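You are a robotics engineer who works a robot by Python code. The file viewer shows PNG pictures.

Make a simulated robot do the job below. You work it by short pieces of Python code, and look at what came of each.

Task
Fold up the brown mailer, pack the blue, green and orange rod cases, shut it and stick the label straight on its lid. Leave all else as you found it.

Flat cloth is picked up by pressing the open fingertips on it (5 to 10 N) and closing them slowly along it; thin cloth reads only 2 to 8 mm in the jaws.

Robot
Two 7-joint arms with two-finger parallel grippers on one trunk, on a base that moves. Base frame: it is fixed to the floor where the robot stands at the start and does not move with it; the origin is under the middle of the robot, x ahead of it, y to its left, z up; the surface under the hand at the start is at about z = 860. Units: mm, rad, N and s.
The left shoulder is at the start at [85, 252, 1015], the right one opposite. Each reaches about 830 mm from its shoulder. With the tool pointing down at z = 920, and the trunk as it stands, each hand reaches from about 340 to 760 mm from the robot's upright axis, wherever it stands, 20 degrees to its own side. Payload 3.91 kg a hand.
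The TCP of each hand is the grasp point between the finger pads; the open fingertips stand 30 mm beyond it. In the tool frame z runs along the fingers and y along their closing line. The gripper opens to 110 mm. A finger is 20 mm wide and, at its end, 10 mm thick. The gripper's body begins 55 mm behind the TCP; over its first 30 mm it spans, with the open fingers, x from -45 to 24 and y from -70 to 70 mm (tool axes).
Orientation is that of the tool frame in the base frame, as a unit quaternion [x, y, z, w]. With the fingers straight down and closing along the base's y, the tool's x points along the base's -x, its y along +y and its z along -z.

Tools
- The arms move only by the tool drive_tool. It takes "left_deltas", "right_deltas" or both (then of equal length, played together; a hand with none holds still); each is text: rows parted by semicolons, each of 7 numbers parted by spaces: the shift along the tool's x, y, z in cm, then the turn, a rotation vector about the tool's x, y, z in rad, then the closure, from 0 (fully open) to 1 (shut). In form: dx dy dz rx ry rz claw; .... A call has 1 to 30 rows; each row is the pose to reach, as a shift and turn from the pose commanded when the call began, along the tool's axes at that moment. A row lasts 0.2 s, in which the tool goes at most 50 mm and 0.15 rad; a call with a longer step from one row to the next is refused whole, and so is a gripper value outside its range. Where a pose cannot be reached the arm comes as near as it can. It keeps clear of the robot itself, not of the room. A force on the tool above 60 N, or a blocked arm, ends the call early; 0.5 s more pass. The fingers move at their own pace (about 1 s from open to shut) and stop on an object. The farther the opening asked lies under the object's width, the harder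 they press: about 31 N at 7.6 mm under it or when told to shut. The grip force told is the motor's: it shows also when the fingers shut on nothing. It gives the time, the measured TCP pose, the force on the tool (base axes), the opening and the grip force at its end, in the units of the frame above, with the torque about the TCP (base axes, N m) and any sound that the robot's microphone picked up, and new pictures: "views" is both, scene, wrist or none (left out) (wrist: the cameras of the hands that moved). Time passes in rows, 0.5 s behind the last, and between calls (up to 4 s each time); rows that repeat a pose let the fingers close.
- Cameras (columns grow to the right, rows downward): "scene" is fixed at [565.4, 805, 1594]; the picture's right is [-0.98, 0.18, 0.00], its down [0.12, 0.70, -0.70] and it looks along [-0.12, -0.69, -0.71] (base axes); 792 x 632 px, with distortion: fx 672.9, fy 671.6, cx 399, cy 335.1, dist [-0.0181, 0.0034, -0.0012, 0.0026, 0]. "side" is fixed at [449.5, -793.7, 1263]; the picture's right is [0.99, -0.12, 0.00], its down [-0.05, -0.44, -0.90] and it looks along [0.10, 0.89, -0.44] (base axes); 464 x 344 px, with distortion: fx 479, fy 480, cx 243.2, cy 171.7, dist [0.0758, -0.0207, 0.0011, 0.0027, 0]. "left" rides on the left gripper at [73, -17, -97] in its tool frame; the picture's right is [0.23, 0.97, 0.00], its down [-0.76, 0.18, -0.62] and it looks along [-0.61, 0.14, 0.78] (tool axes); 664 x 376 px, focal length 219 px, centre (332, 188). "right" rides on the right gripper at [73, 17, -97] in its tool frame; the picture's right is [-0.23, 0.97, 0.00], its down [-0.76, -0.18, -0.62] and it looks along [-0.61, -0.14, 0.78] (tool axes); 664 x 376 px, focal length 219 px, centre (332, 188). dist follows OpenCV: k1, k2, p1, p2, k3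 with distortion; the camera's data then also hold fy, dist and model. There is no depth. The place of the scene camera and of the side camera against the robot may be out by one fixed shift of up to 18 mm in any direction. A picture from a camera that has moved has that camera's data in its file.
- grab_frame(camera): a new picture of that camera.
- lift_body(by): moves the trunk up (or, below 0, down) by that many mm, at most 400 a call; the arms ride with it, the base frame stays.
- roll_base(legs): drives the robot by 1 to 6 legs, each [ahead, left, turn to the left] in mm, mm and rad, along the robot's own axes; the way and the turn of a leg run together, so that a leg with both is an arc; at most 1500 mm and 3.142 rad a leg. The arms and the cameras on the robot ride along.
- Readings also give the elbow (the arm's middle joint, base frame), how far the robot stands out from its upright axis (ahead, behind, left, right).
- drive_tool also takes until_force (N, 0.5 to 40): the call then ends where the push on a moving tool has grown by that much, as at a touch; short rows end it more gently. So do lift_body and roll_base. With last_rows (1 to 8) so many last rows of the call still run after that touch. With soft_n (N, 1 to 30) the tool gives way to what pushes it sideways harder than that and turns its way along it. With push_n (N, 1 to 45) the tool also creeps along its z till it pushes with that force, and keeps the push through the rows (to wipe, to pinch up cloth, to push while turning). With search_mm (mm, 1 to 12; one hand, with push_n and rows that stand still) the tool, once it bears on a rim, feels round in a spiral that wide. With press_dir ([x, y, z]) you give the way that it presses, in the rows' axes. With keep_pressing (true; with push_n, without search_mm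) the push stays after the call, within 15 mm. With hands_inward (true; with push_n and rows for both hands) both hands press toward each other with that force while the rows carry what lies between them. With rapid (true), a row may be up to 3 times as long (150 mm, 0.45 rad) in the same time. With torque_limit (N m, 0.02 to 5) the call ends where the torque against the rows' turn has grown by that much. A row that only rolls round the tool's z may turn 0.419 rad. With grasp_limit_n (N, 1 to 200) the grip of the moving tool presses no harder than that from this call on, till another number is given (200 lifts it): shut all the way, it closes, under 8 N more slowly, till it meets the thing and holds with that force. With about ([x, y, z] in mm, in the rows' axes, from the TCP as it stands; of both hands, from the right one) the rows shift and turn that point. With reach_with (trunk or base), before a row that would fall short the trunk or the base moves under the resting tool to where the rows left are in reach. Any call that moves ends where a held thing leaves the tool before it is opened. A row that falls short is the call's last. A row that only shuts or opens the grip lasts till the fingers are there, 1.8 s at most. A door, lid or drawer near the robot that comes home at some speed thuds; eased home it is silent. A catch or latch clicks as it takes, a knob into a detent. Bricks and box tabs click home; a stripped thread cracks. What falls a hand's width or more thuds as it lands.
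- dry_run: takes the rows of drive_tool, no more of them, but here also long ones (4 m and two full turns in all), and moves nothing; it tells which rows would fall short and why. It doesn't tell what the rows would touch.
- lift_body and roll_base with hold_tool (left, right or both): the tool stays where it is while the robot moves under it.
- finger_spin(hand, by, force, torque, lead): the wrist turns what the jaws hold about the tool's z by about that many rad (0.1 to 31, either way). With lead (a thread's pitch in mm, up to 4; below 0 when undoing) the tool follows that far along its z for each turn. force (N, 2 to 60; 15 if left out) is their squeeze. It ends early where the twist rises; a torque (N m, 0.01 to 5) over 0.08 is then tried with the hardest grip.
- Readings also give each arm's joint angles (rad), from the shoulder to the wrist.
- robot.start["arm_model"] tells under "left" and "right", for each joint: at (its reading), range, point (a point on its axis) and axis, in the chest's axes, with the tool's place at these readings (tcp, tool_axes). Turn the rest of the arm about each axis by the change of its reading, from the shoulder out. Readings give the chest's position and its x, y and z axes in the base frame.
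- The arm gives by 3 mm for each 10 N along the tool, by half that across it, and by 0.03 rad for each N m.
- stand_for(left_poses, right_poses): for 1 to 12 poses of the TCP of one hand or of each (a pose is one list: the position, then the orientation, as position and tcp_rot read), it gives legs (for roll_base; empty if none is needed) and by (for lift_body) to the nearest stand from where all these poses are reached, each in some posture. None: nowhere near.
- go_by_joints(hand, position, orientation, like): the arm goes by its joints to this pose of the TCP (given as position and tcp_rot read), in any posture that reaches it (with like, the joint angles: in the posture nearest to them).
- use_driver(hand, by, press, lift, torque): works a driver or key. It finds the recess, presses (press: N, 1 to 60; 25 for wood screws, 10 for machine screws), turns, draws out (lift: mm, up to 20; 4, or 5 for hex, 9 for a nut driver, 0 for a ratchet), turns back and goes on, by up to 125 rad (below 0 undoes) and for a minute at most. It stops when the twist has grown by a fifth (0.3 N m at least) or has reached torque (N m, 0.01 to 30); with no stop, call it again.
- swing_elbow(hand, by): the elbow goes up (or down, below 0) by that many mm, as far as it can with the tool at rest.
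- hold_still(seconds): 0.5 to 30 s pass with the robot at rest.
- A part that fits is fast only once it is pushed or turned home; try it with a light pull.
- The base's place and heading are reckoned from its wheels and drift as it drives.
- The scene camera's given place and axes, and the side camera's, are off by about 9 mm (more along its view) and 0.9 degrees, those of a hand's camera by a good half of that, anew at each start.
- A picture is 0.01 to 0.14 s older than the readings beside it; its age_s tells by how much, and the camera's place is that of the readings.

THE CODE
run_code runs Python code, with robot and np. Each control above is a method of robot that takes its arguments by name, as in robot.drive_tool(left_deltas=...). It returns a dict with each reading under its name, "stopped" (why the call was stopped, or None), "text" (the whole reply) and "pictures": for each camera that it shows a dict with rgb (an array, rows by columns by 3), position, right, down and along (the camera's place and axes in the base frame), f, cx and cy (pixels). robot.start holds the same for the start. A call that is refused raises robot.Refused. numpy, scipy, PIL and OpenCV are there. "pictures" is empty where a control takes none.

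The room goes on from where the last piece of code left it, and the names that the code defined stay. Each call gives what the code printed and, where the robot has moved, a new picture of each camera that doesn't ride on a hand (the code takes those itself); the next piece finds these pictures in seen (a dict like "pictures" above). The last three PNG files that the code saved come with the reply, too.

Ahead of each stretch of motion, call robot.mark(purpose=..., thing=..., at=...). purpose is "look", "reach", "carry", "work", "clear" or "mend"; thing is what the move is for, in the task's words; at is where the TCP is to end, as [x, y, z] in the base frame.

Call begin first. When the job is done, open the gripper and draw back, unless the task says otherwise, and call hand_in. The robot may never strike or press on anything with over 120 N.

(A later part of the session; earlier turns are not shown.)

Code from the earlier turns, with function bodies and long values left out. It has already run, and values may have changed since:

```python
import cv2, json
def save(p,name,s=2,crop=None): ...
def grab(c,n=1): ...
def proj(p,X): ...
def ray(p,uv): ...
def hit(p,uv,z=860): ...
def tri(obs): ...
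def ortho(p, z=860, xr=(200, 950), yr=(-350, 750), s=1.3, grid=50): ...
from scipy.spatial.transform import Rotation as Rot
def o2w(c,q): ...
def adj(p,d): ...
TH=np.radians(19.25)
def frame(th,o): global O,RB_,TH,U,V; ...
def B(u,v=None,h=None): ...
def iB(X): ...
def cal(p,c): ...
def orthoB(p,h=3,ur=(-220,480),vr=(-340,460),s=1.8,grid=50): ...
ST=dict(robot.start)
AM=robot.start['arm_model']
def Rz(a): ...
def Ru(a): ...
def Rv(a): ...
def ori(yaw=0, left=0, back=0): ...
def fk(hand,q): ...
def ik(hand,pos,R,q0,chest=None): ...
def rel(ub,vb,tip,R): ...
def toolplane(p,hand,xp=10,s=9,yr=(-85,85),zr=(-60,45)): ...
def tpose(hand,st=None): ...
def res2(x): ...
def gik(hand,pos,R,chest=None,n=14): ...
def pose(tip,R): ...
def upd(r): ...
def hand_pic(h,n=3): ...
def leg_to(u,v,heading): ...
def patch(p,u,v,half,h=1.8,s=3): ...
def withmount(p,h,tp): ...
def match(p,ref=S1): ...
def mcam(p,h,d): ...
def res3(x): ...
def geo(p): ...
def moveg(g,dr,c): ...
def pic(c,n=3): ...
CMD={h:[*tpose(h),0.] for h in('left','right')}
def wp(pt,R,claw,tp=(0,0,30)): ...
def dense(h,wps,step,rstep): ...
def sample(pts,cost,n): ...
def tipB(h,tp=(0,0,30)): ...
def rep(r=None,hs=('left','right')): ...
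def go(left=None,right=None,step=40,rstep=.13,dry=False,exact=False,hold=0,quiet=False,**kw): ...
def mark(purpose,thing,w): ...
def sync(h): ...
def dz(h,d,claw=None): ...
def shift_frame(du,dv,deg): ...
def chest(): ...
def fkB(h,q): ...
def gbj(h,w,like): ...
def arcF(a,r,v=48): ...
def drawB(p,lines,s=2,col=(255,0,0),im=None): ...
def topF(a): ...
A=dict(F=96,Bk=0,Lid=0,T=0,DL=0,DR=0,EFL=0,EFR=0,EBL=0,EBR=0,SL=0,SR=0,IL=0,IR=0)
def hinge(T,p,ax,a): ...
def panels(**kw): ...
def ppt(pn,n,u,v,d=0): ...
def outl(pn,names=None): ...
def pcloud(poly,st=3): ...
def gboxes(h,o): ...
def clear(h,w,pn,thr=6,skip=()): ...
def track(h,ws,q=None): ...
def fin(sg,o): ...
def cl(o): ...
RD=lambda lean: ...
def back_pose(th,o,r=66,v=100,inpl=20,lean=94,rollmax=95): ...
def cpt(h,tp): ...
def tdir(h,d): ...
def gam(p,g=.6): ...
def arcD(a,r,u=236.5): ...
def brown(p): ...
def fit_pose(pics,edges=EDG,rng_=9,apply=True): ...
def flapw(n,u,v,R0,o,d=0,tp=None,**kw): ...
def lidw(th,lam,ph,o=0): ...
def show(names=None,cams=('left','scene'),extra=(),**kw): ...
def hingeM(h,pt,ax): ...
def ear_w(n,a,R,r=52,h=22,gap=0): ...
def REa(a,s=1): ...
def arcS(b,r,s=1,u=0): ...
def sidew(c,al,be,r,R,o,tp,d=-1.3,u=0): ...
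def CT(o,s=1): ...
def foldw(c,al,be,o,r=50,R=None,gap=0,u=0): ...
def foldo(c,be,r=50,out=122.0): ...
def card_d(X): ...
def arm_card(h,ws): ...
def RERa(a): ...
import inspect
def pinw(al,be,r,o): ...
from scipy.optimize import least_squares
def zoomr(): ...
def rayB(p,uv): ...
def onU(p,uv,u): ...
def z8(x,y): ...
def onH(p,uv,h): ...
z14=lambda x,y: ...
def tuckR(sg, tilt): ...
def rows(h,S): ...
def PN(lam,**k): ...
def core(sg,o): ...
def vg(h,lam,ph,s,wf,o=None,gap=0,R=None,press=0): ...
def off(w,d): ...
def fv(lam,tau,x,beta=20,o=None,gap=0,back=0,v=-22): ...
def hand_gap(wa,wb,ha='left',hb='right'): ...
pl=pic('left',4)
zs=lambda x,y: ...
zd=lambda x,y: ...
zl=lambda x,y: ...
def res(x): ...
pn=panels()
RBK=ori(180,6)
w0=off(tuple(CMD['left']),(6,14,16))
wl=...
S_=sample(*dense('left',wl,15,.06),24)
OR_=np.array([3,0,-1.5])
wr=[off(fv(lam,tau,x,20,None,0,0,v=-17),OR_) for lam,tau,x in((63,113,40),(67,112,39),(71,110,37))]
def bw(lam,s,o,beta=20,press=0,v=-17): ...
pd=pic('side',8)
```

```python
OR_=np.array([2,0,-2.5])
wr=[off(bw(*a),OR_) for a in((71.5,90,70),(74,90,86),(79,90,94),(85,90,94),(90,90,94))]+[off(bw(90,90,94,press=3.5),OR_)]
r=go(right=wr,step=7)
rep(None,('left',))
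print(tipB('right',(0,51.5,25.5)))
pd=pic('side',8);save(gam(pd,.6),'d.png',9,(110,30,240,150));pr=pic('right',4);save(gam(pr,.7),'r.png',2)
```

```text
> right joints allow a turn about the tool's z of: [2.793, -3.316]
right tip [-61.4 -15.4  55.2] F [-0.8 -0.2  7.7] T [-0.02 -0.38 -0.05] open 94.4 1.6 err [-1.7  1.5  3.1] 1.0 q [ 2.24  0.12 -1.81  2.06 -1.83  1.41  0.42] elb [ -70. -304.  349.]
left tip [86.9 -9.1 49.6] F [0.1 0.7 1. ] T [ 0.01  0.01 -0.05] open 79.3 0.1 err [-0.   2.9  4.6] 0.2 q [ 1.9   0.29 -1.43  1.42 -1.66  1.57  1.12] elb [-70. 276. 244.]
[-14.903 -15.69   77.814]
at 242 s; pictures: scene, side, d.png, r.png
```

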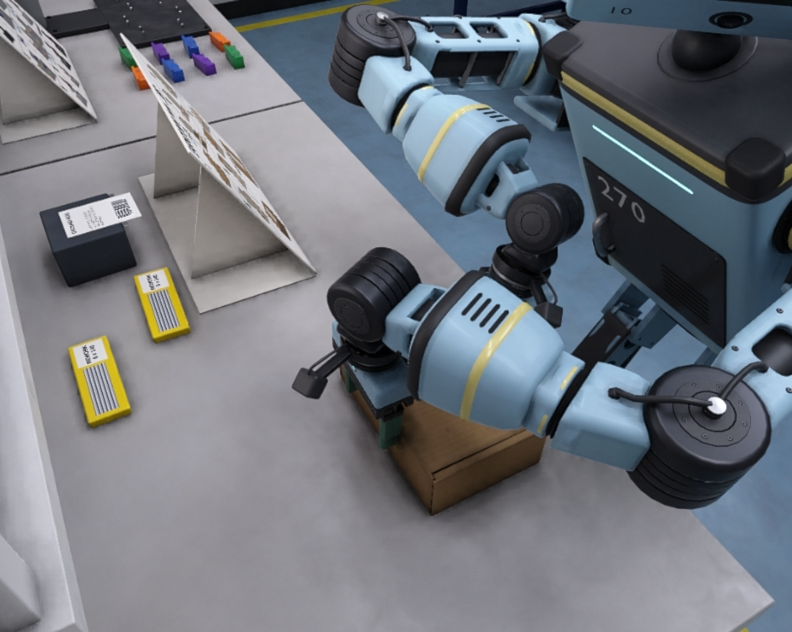

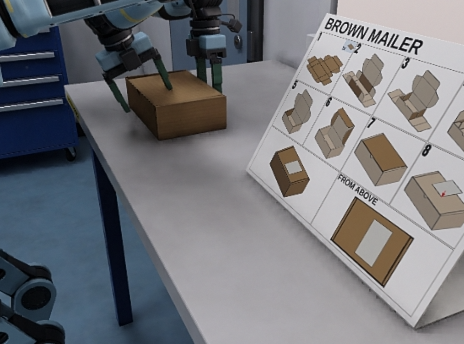

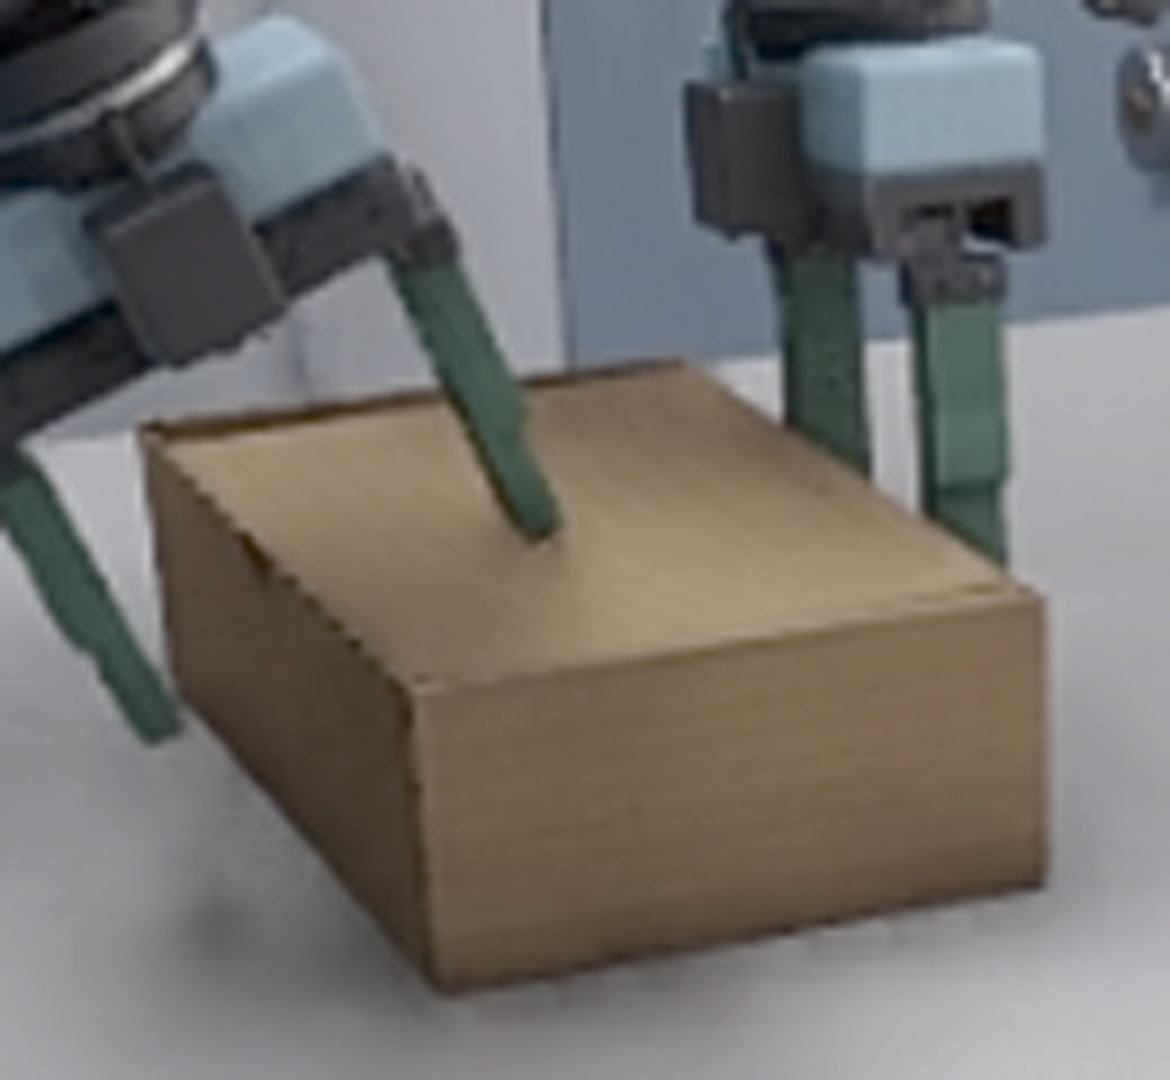

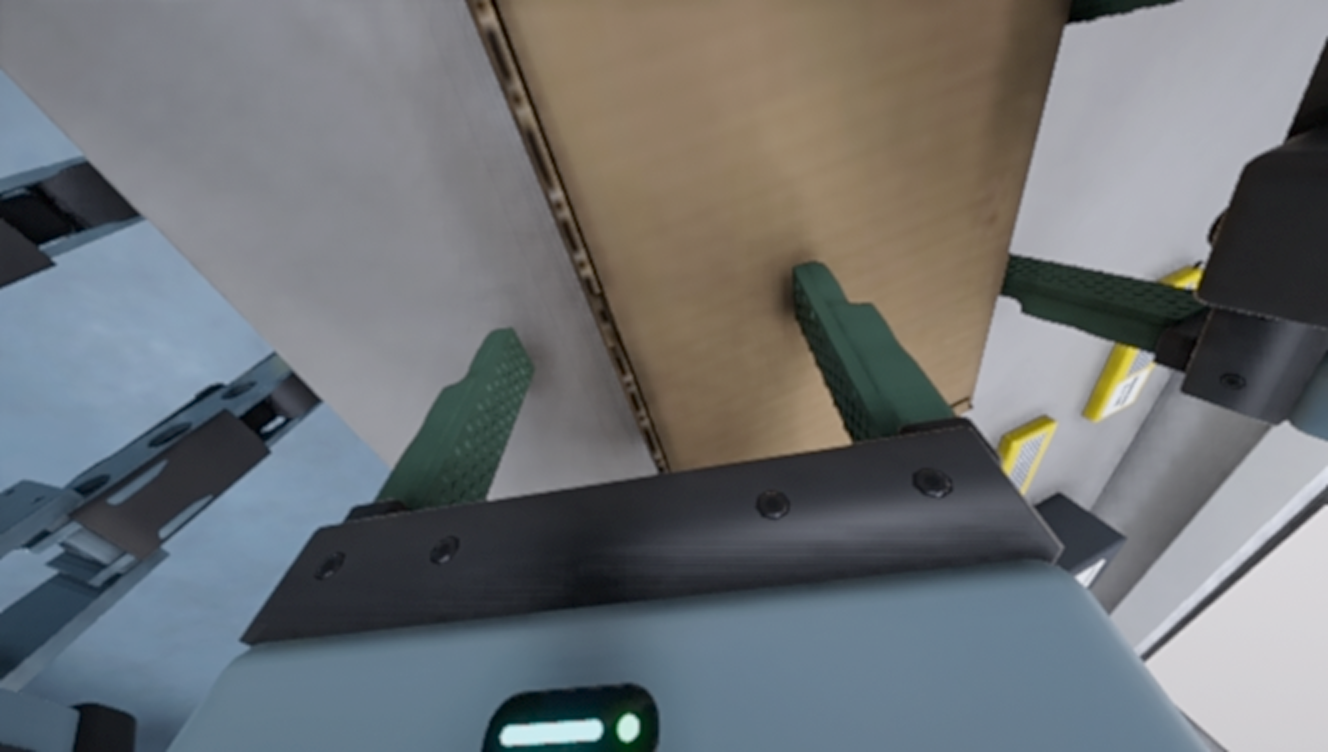

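```python
A.update(Lid=89.5,T=90,DL=89,DR=89)
ps=pic('scene',10)
save(gam(ps,.6),'s.png',9,(30,180,165,300))
save(gam(pl,.55),'l.png',10,(480,95,600,185))
print(iB(pl['position']),iB(ps['position']))
save(gam(ps,.8),'s2.png',3,(0,0,400,440))
```

```text
[ 30.526 216.869 172.451] [298.231 443.307 703.784]
at 242 s; pictures: s.png, l.png, s2.png
```

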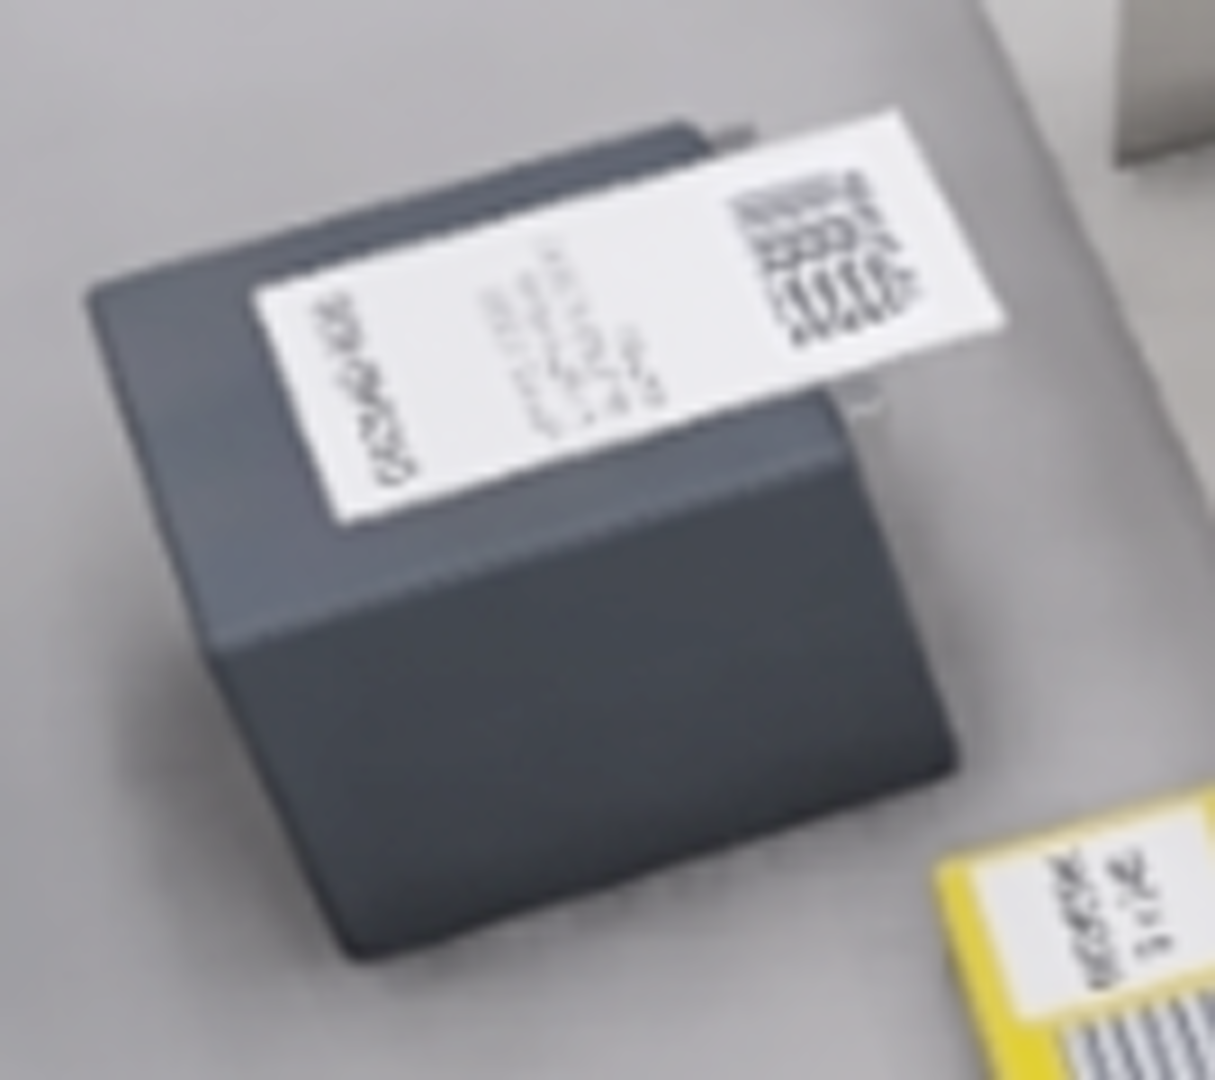

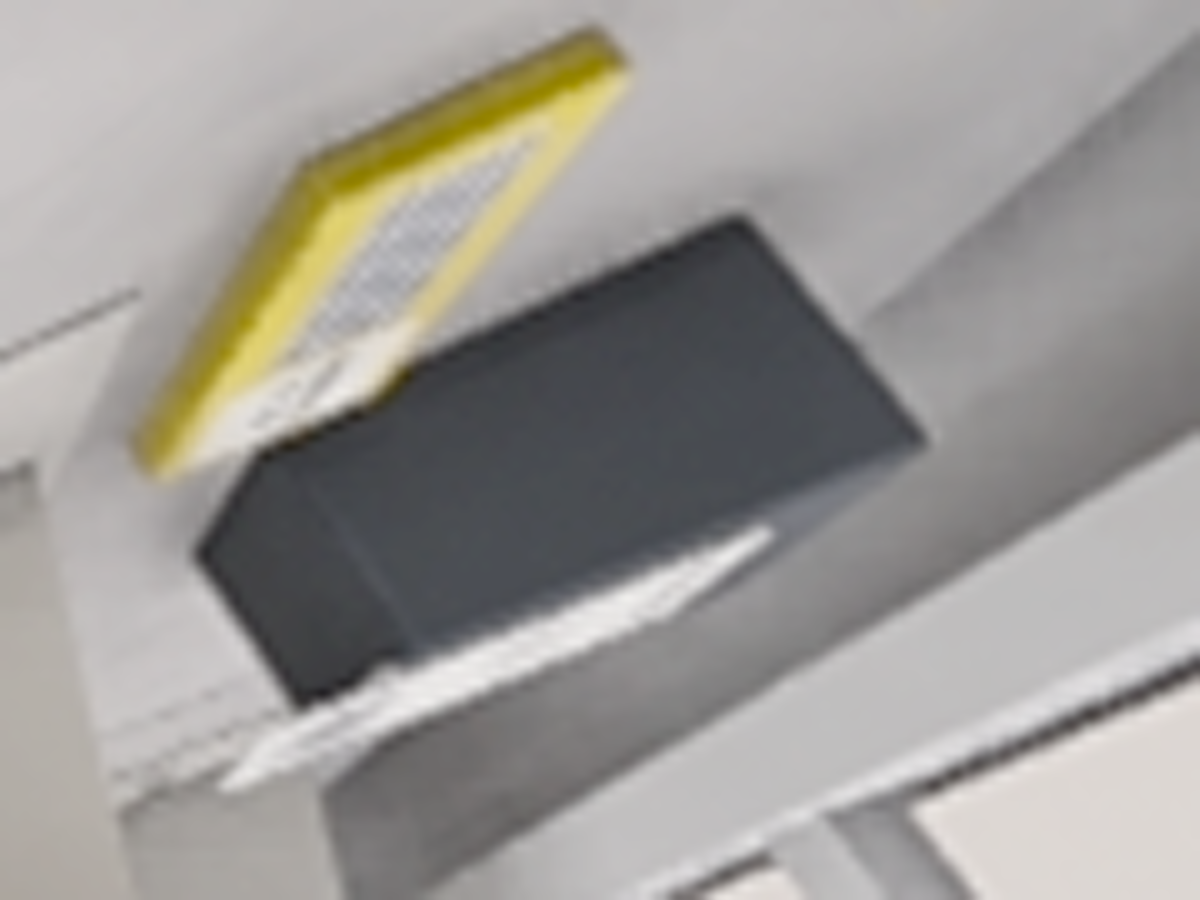

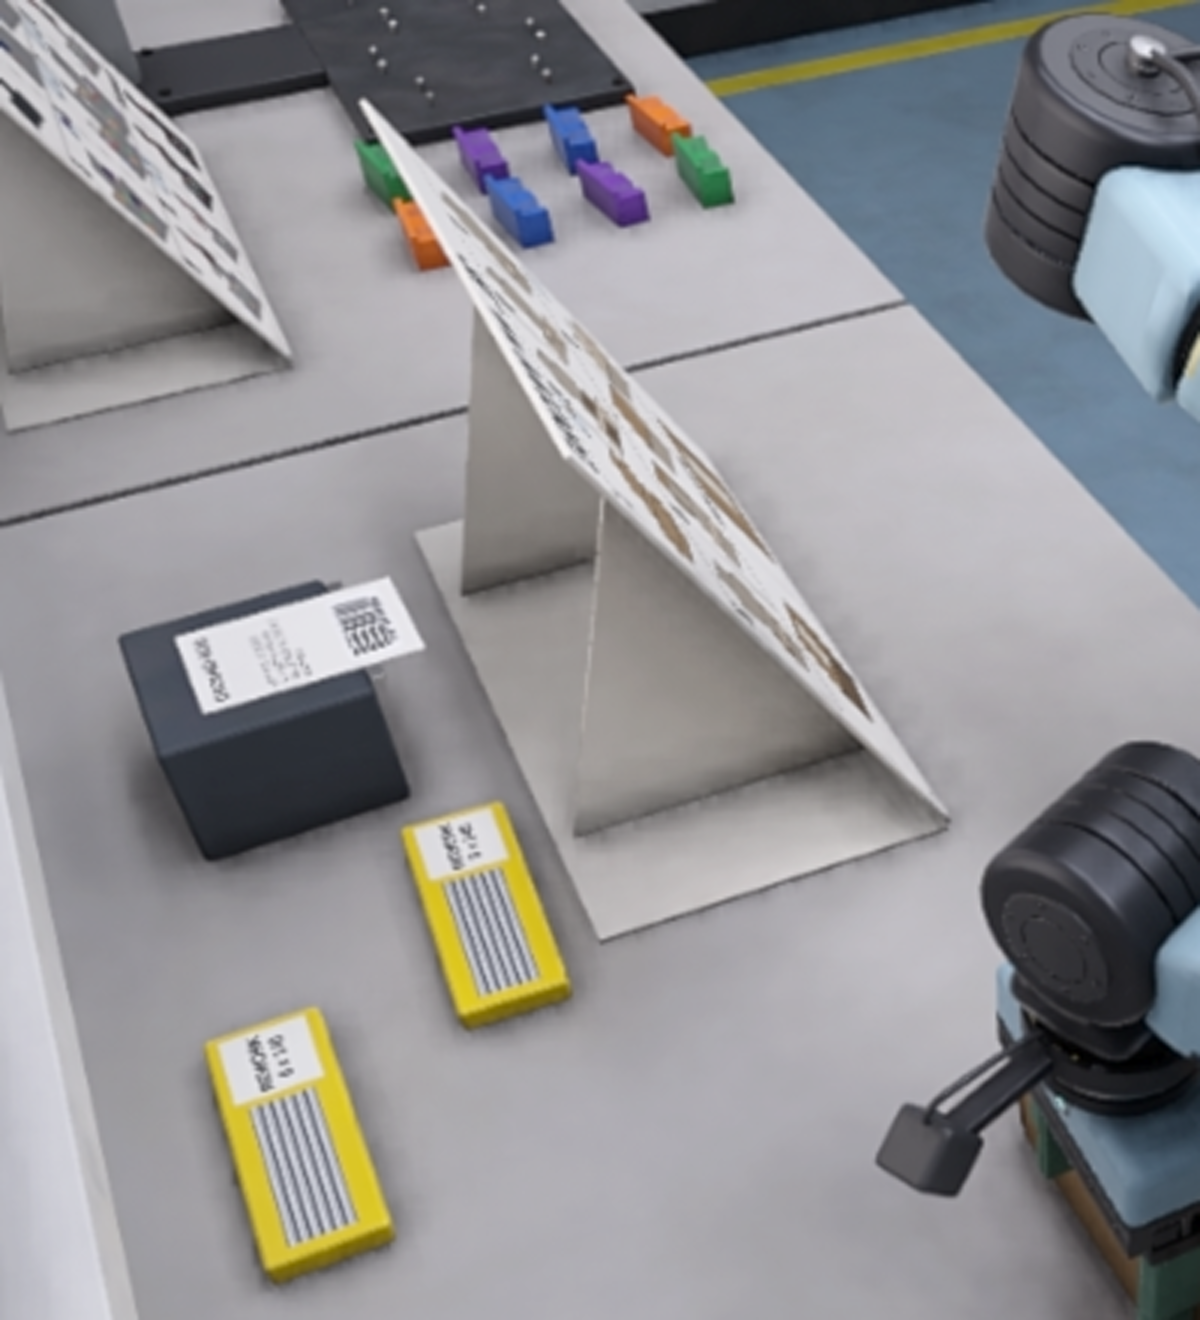

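```python
z9=lambda x,y:(30+(x+.5)/9-.5,180+(y+.5)/9-.5);z3=lambda x,y:((x+.5)/3-.5,(y+.5)/3-.5);z10=lambda x,y:(480+(x+.5)/10-.5,95+(y+.5)/10-.5)
b1=onH(ps,z9(352,965),0);b2=onH(ps,z9(960,770),0);print('bottom',b1.round(),b2.round())
for H in(70,75,80,85,90):print(H,onH(ps,z9(215,655),H).round(),onH(ps,z9(850,455),H).round())
for nm,a,b in(('top back-left',(215,655),(928,440)),('bottom back-left',(352,965),(740,210)),('label back-left',(340,526),(775,530)),('label front-right',(897,108),(218,790))):
    t=tri([(ps,z9(*a)),(pl,z10(*b))]);print(nm,iB(t[0] if isinstance(t,tuple) else t).round(1))
for H in(78,82):
    Lc=np.array([onH(ps,z9(*c),H) for c in((340,526),(250,290),(897,108),(1008,323))]);print(H,Lc.round(1).tolist(),np.linalg.norm(Lc-np.roll(Lc,1,0),axis=1).round(1))
print('printer top',[onH(ps,z9(*c),78).round() for c in((215,655),(87,297),(690,120),(850,455))],'bar',onH(ps,z9(755,130),78).round(),onH(ps,z9(885,410),78).round())
print('card base',[onH(ps,z3(*c),0).round() for c in((602,938),(948,824),(416,535),(576,835),(462,595))],'card top',onH(ps,z3(570,457),260).round(),onH(ps,z3(363,100),260).round(),iB(CARD_top).round())
print('yellow',[onH(ps,z3(*c),13).round() for c in((403,830),(502,802),(570,982),(465,1015))])
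print('wall',onH(ps,z3(5,690),0).round(),onH(ps,z3(138,1315),0).round(),'table edge',onH(ps,z3(905,302),0).round(),onH(ps,z3(1195,605),0).round())
print(ST['robot x, y, heading'],iB([*ST['robot x, y, heading'][:2],860]).round(),np.degrees(TH),ST['stands out'],ST['trunk travel left (down, up)'],iB(ST['chest position']).round())
```

```text
bottom [ 378. -490.    0.] [ 271. -493.    0.]
70 [ 377. -488.   70.] [ 271. -493.   70.]
75 [ 376. -480.   75.] [ 271. -486.   75.]
80 [ 375. -473.   80.] [ 271. -478.   80.]
85 [ 375. -466.   85.] [ 272. -471.   85.]
90 [ 374. -458.   90.] [ 272. -464.   90.]
top back-left [ 376.1 -488.    70.5]
bottom back-left [ 377.4 -490.9   -0.5]
label back-left [ 351.5 -509.3   73.8]
label front-right [ 240.6 -590.8   72.6]
78 [[351.6, -501.9, 78.0], [354.3, -579.3, 78.0], [240.7, -582.4, 78.0], [238.5, -506.6, 78.0]] [113.2  77.4 113.6  75.8]
82 [[351.3, -495.9, 82.0], [353.9, -572.8, 82.0], [241.1, -575.8, 82.0], [238.9, -500.6, 82.0]] [112.5  76.9 112.9  75.3]
printer top [array([ 376., -476.,   78.]), array([ 380., -591.,   78.]), array([ 275., -596.,   78.]), array([ 271., -481.,   78.])] bar [ 265. -587.   78.] [ 263. -491.   78.]
card base [array([ 211., -336.,    0.]), array([  23., -335.,    0.]), array([ 208., -748.,    0.]), array([ 201., -419.,    0.]), array([ 199., -668.,    0.])] card top [ 171. -336.  260.] [ 167. -753.  260.] [ 172. -337.  260.]
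yellow [array([ 281., -450.,   13.]), array([ 229., -448.,   13.]), array([ 236., -299.,   13.]), array([ 286., -301.,   13.])]
wall [ 456. -698.    0.] [ 454. -204.    0.] table edge [-183. -890.    0.] [-189. -451.    0.]
[0.7, 98.2, 0.341] [-462.  -37.    0.] 19.56086142667898 [650.0, 289.0, 387.0, 334.0] [-403.0, 112.0] [-417.  -42.  292.]
at 242 s; pictures: none, as the robot has not moved
```

```python
save(gam(ps,.7),'s.png',3,(500,60,792,500));save(gam(pl,.55),'l.png',4,(0,100,280,300))
pd=pic('side',8)
src=np.float32([[1068,590],[1243,715],[1153,860],[993,718]]);dst=np.float32([[77,120],[77,-120],[-77,-120],[-77,120]])
Hm=cv2.getPerspectiveTransform(src,dst);print(cv2.perspectiveTransform(np.float32([[[1122,657],[1178,697],[1118,800],[1064,757]]]),Hm).round())
def labR(th,psi=0):
    # tool points to -v (turned psi about h), wrist raised by th, camera toward +u
    return Rz(psi)@ori(180,90-th)
wG=wp((244,-548,78),labR(9,-2),cl(24))
print((RB_.T@wG[1]).round(2))
pose=lambda w:[float(a) for a in(*w[0],*Rot.from_matrix(w[1]).as_quat())]
print(robot.stand_for(left_poses=[pose(wG)])['text'])
```

```text
[[[ 55.  21.]
  [ 56. -55.]
  [-56. -57.]
  [-59.  19.]]]
[[ 1.   -0.01 -0.03]
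 [-0.03 -0.16 -0.99]
 [ 0.    0.99 -0.16]]
legs: [[150.0, -300.0, 0.0], [0.0, 0.0, -0.262]]
by: 0.0
at 242 s; pictures: scene, side, s.png, l.png
```

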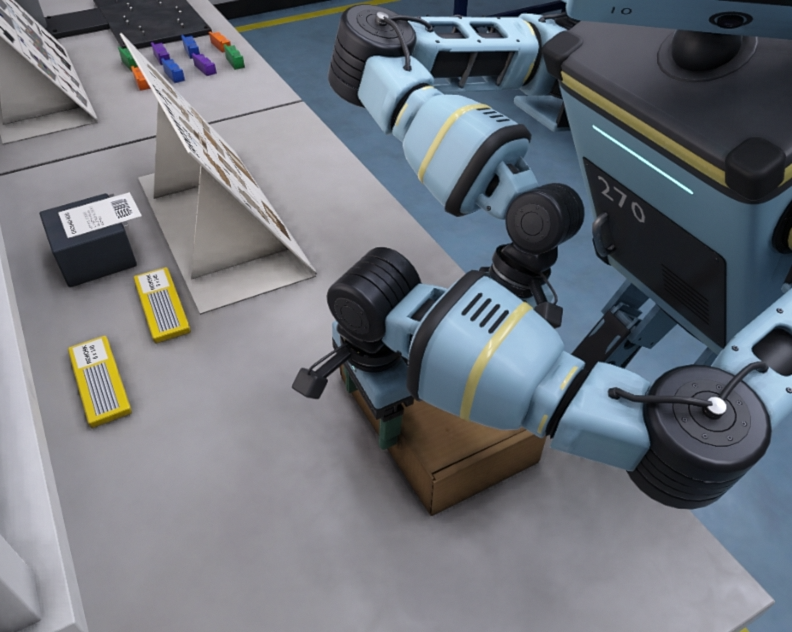

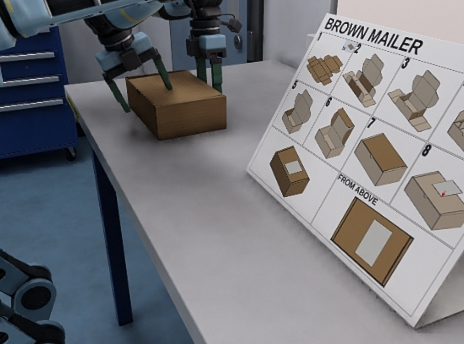

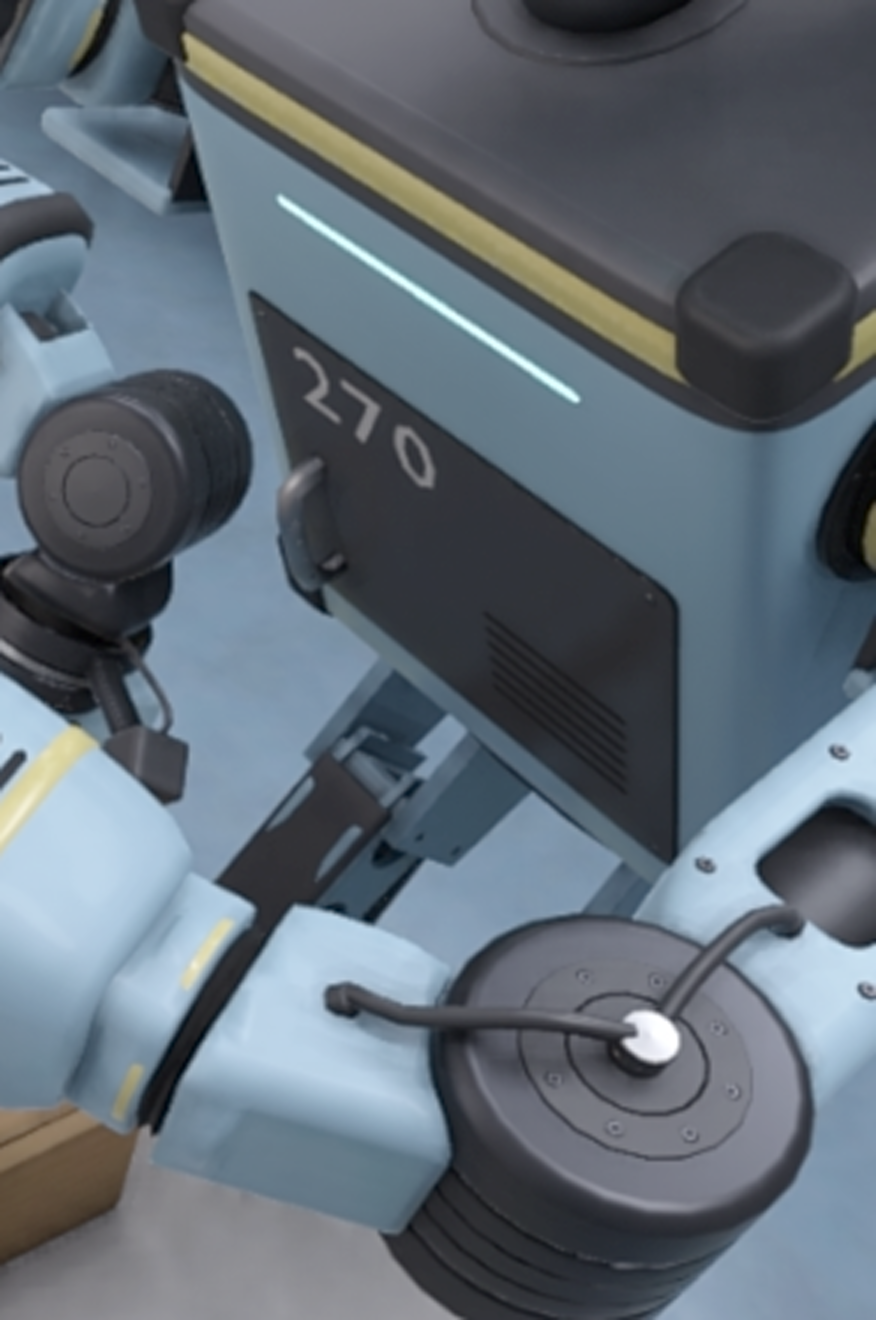

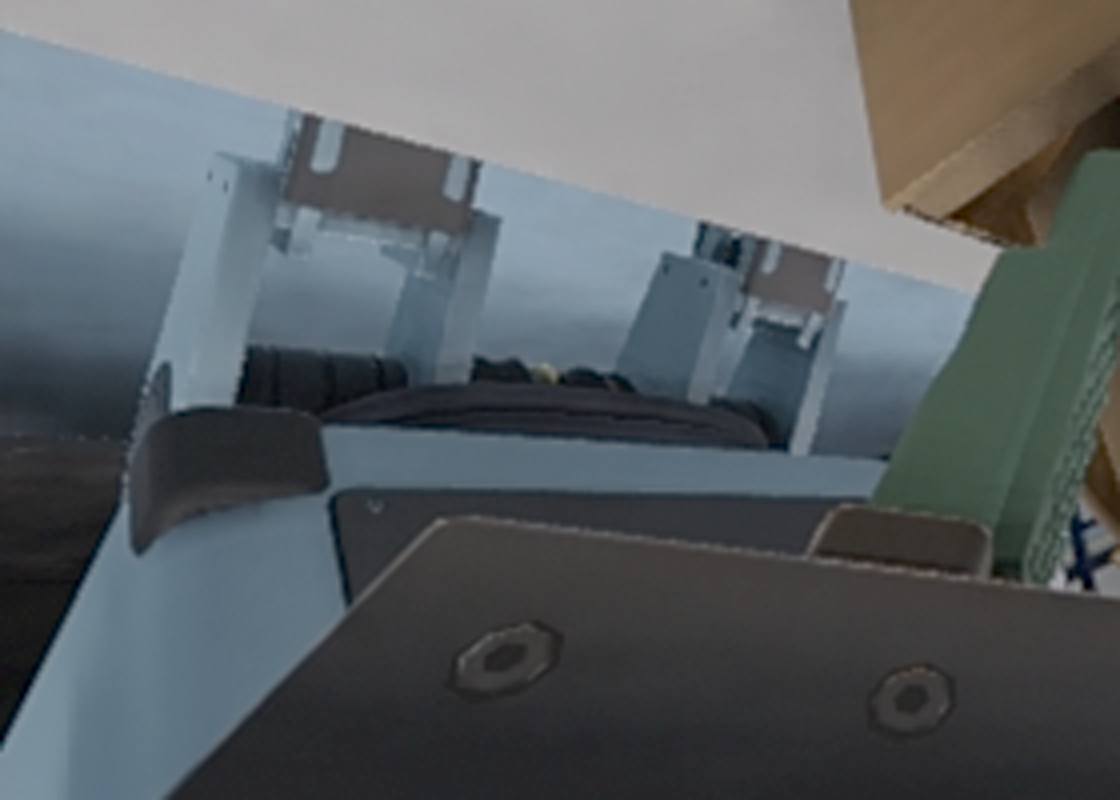

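```python
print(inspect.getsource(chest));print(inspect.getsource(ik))
Cc=np.array(ST['chest position']);Ca=np.array(ST['chest axes'])
def sym(p,a,b):
    def ray(uv):
        X=hit(p,uv,z=0);d=X-p['position'];return d/np.linalg.norm(d)
    d1,d2=ray(a),ray(b)
    def f(t):
        X1=Ca@(p['position']+t[0]*d1-Cc);X2=Ca@(p['position']+t[1]*d2-Cc);return [X1[0]-X2[0],X1[2]-X2[2],X1[1]+X2[1]]
    s=least_squares(f,[800,900]);X1=p['position']+s.x[0]*d1;return iB(X1).round(),(Ca@(X1-Cc)).round(),np.round(s.fun,1)
zc=lambda x,y:(500+(x+.5)/3-.5,60+(y+.5)/3-.5);z4=lambda x,y:((x+.5)/4-.5,100+(y+.5)/4-.5)
print('screws',sym(ps,zc(651,598),zc(262,313)))
print('light',sym(ps,zc(578,400),zc(280,200)))
print('bottom corners (pl)',sym(pl,z4(325,430),z4(1000,462)))
print('thigh bracket ends',sym(pl,z4(215,153),z4(845,303)),sym(pl,z4(500,218),z4(662,255)))
print('thigh plate',sym(pl,z4(285,200),z4(835,312)))
pr=pic('right',4);save(gam(pr,.7),'r.png',2)
print(robot.start['text'][:1500])
```

```text
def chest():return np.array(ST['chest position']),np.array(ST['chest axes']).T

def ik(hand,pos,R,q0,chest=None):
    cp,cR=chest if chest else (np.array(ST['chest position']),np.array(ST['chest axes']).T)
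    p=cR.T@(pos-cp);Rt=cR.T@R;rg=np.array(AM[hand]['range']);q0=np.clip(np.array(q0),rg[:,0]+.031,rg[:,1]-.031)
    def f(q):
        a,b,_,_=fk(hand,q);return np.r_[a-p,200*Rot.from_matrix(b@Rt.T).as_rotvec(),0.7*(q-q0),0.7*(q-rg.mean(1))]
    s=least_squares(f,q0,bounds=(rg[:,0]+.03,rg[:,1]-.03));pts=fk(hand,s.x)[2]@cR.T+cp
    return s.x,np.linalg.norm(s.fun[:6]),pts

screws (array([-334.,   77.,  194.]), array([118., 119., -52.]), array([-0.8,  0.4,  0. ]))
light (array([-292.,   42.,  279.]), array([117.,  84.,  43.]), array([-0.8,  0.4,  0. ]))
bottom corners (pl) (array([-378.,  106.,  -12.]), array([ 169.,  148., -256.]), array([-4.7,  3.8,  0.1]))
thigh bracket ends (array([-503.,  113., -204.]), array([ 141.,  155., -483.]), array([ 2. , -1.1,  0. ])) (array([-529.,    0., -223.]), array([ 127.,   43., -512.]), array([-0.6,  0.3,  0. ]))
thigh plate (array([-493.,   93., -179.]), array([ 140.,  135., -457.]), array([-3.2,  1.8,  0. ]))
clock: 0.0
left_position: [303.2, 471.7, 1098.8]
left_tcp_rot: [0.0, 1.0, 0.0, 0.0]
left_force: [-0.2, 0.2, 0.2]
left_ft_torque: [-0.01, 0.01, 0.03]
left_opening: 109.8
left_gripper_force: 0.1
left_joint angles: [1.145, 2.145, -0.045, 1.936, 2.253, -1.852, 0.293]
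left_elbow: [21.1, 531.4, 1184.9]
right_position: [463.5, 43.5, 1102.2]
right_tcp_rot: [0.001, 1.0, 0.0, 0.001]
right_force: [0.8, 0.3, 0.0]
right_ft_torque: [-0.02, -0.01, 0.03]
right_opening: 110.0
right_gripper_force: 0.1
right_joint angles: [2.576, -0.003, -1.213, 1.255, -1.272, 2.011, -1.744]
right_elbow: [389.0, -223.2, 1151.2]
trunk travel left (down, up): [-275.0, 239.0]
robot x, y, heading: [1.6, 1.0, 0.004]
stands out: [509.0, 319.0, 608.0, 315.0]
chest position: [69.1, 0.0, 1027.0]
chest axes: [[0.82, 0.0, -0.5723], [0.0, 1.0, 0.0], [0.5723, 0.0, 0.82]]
at 242 s; pictures: r.png
```

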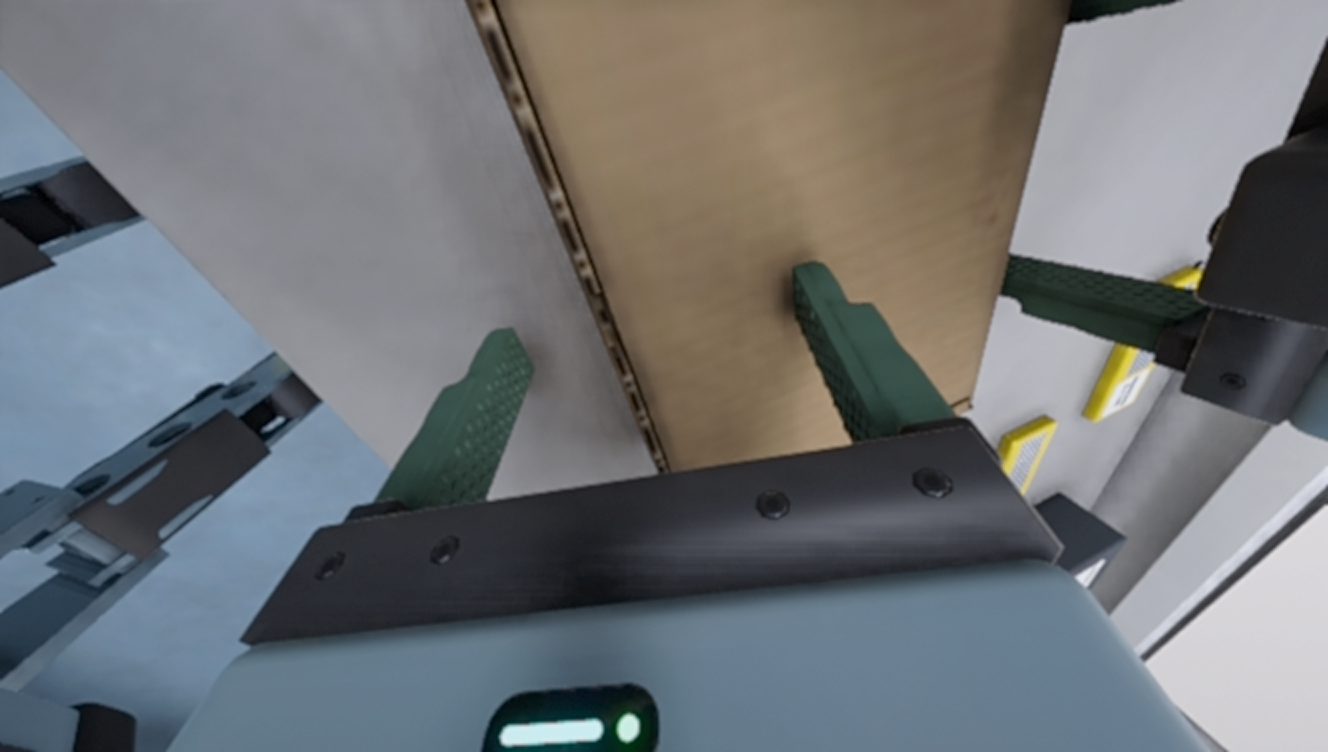

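```python
print('side cam',iB(pd['position']).round())
b0=iB([*ST['robot x, y, heading'][:2],860]);BT=np.array([-330,-300,0.]);HD=-15
def before(w):
    # pose now that becomes w after the base move
    p=Rz(-HD)@(iB(w[0])-BT)+b0;return (B(p),RB_@Rz(-HD)@RB_.T@w[1],w[2])
def after(X):return Rz(HD)@(np.array(X)-b0)+BT
wLook=wp((292,-300,150),labR(22,0),cl(30))
wLb=before(wLook);print(iB(wLb[0]).round())
wl=[wp((96,-5,70),RBK,cl(76)),wp((104,30,118),ori(182,22),cl(60)),wLb]
wPark=wp((-150,-380,130),ori(-75),cl(70))
wr=[dz('right',(-2,0,22)),wp((-75,-60,125),ori(-90,0,16),cl(90)),wp((-120,-240,135),ori(-82,0,5),cl(76)),wPark]
pn=panels()
for h,ws in(('left',wl),('right',wr)):
    S_=sample(*dense(h,ws,15,.06),24);print(h,[(i,c) for i,c in enumerate(clear(h,w,pn,thr=6) for w in S_) if c]);T_=list(track(h,S_));print(T_[-1],'elbow after',after(T_[-1][2]).round(),'tcp after',after(iB(ws[-1][0])).round())
    if h=='left':qL=T_[-1][0]
app=[wp((275,-400,120),labR(14,-2),cl(30)),wp((246,-490,88),labR(9,-2),cl(26)),wG]
for w in app:
    wb=before(w);qL,e,pts=ik('left',wb[0],wb[1],qL,chest());pb=np.array([after(iB(p)) for p in pts])
    print(qL.round(2),round(e,1),'elbow',pb[3].round(),'wrist',pb[5].round(),'card',round(card_d(pb[5])-60),round(min(card_d(p) for p in np.linspace(pb[3],pb[5],6)[:-1])-72))
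go(left=wl,right=wr,dry=True);
```

```text
side cam [ -322. -1032.   390.]
[132. 150. 161.]
left []
(array([ 1.51,  0.88, -0.95,  1.55, -0.98,  0.95,  0.57]), np.float64(0.0), array([-190.,  451.,  184.])) elbow after [ 59. 101. 184.] tcp after [ 292. -272.  161.]
right []
(array([ 1.28,  1.36, -0.49,  2.46, -1.39,  1.9 , -0.78]), np.float64(0.0), array([-319., -617.,  246.])) elbow after [-342. -897.  246.] tcp after [-117. -712.  160.]
[ 1.47  0.68 -1.04  1.49 -0.93  0.76  0.45] 0.0 elbow [ 77.  43. 151.] wrist [ 282. -187.  173.] card 145 151
[ 1.45  0.5  -1.15  1.43 -0.87  0.57  0.32] 0.0 elbow [ 83. -15. 126.] wrist [ 254. -273.  122.] card 93 87
[ 1.5   0.35 -1.23  1.28 -0.81  0.51  0.26] 0.0 elbow [ 92. -67. 131.] wrist [ 252. -331.  112.] card 83 55
11 rows every row is in reach
at 242 s; pictures: scene, side
```

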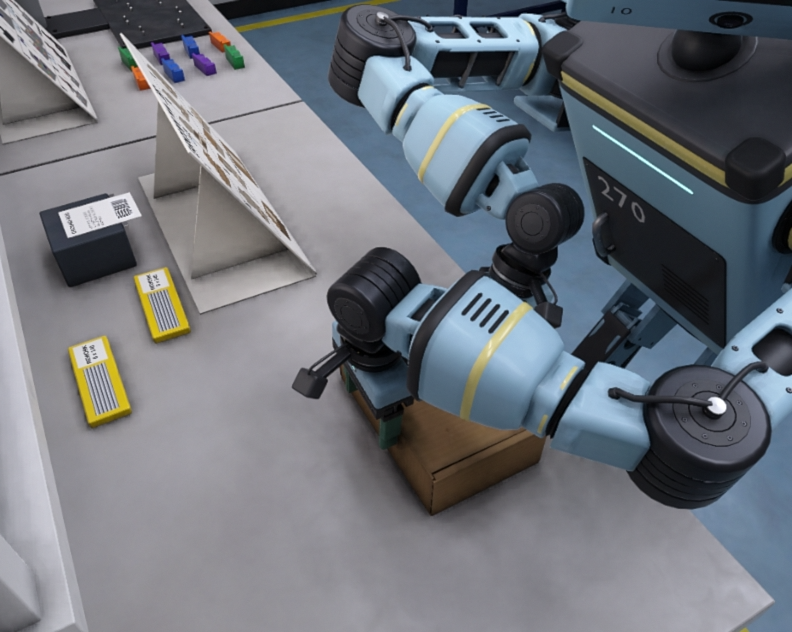

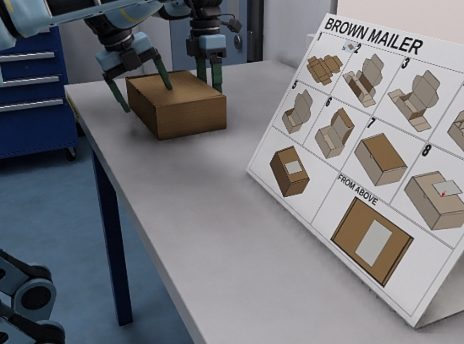

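```python
def ik_el(h,w,q0,eh):
    cp,cR=chest();p=cR.T@(w[0]-cp);Rt=cR.T@w[1];rg=np.array(AM[h]['range'])
    def f(q):
        a,b,pts,_=fk(h,q);return np.r_[a-p,200*Rot.from_matrix(b@Rt.T).as_rotvec(),.3*((cR@pts[3]+cp)[2]-860-eh)]
    s=least_squares(f,np.clip(q0,rg[:,0]+.05,rg[:,1]-.05),bounds=(rg[:,0]+.03,rg[:,1]-.03));return s.x,np.linalg.norm(s.fun)
for eh in(280,340,400):
    q,e=ik_el('left',wLb,np.array([1.9,.9,-1.4,1.55,-.6,.8,.7]),eh);print(eh,q.round(2),round(e,1))
    if eh==340:qHi=q.copy()
    prev=wLook
    for w in app:
        for t in(.25,.5,.75,1):
            wi=(prev[0]*(1-t)+w[0]*t,prev[1]@Rot.from_rotvec(t*Rot.from_matrix(prev[1].T@w[1]).as_rotvec()).as_matrix(),0)
            wb=before(wi);q,e,pts=ik('left',wb[0],wb[1],q,chest())
        prev=w;pb=np.array([after(iB(p)) for p in pts])
        print('   ',q.round(2),round(e,1),'elbow',pb[3].round(),'card',round(min(card_d(p) for p in np.linspace(pb[3],pb[5],6)[:-1])-72))
wPark=wp((-110,-130,135),ori(-90,0,4),cl(70))
wr=[dz('right',(-2,0,24)),wp((-80,-45,125),ori(-90,0,14),cl(88)),wPark]
T_=list(track('right',sample(*dense('right',wr,15,.06),12)));print(T_[-1],after(T_[-1][2]).round(),after(iB(wPark[0])).round())
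print([c for c in(clear('right',w,pn,thr=6) for w in sample(*dense('right',wr,15,.06),12)) if c])
```

```text
280 [ 2.03  0.96 -1.73  1.55 -0.4   0.73  0.2 ] 0.0
    [ 1.52  0.7  -1.11  1.49 -0.86  0.73  0.41] 0.0 elbow [ 81.  47. 162.] card 151
    [ 1.49  0.51 -1.21  1.43 -0.79  0.54  0.27] 0.0 elbow [ 88. -13. 136.] card 87
    [ 1.53  0.36 -1.28  1.28 -0.73  0.49  0.21] 0.0 elbow [ 96. -66. 139.] card 55
340 [ 2.35  0.87 -2.21  1.55  0.08  0.69 -0.14] 0.0
    [ 1.54  0.71 -1.14  1.49 -0.83  0.71  0.39] 0.0 elbow [ 82.  48. 166.] card 151
    [ 1.49  0.51 -1.21  1.43 -0.78  0.54  0.27] 0.0 elbow [ 88. -13. 136.] card 87
    [ 1.53  0.36 -1.28  1.28 -0.73  0.49  0.21] 0.0 elbow [ 96. -66. 139.] card 55
400 [ 2.53  0.75 -2.54  1.55  0.46  0.74 -0.41] 4.6
    [ 1.55  0.71 -1.17  1.49 -0.8   0.7   0.37] 0.0 elbow [ 83.  49. 170.] card 151
    [ 1.49  0.51 -1.21  1.43 -0.78  0.54  0.27] 0.0 elbow [ 88. -13. 136.] card 87
    [ 1.53  0.36 -1.28  1.28 -0.73  0.49  0.21] 0.0 elbow [ 96. -66. 139.] card 55
(array([ 2.03,  0.51, -1.32,  2.27, -1.48,  1.77,  0.19]), np.float64(0.0), array([ -93., -431.,  292.])) [ -75. -776.  292.] [ -16. -480.  165.]
[]
at 242 s; pictures: none, as the robot has not moved
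```

```python
wl=[wp((97,-5,72),RBK,cl(72)),wp((108,35,130),ori(184,26),cl(50))]
mark('clear','mailer',wPark)
r=go(left=wl,right=wr,step=30)
pd=pic('side',8);save(gam(pd,.6),'d.png',9,(110,30,240,150))
q0=np.array(ST['left_joint angles']);qHi,_=ik_el('left',wLb,qHi,310);print(qHi.round(2))
cp,cR=chest()
for t in np.linspace(0,1,7):
    a,b,pts,_=fk('left',q0*(1-t)+qHi*t);w=(cR@a+cp,cR@b,cl(50));print(iB(w[0]).round(),clear('left',w,pn,thr=15),iB(cR@pts[3]+cp).round())
```

```text
> left joints allow a turn about the tool's z of: [4.014, -1.92]
  > right joints allow a turn about the tool's z of: [2.967, -3.142]
left tip [108.8  36.3 130.6] F [ 1.3  0.1 -0.4] T [-0.01  0.03  0.  ] open 50.5 0.0 err [0.9 1.3 0.6] 0.1 q [ 1.9   0.52 -1.21  1.47 -1.45  1.48  1.01] elb [-97. 347. 250.]
right tip [-114.7 -127.7  135.1] F [0.6 0.6 0.8] T [ 0.01  0.02 -0.03] open 69.7 0.1 err [-4.7  2.1  0.1] 0.5 q [ 2.34  0.53 -1.61  2.28 -1.36  1.49  0.17] elb [-108. -437.  370.]
[ 2.23  0.93 -2.    1.56 -0.16  0.69  0.04]
[110.  50. 158.] [] [-95. 350. 249.]
[ 97.  51. 155.] [] [-104.  369.  263.]
[ 90.  58. 155.] [] [-115.  389.  275.]
[ 90.  69. 158.] [] [-128.  407.  287.]
[ 97.  87. 162.] [] [-143.  426.  296.]
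[112. 113. 164.] [] [-160.  443.  304.]
[132. 150. 161.] [] [-178.  460.  310.]
at 244 s; pictures: scene, side, d.png
```

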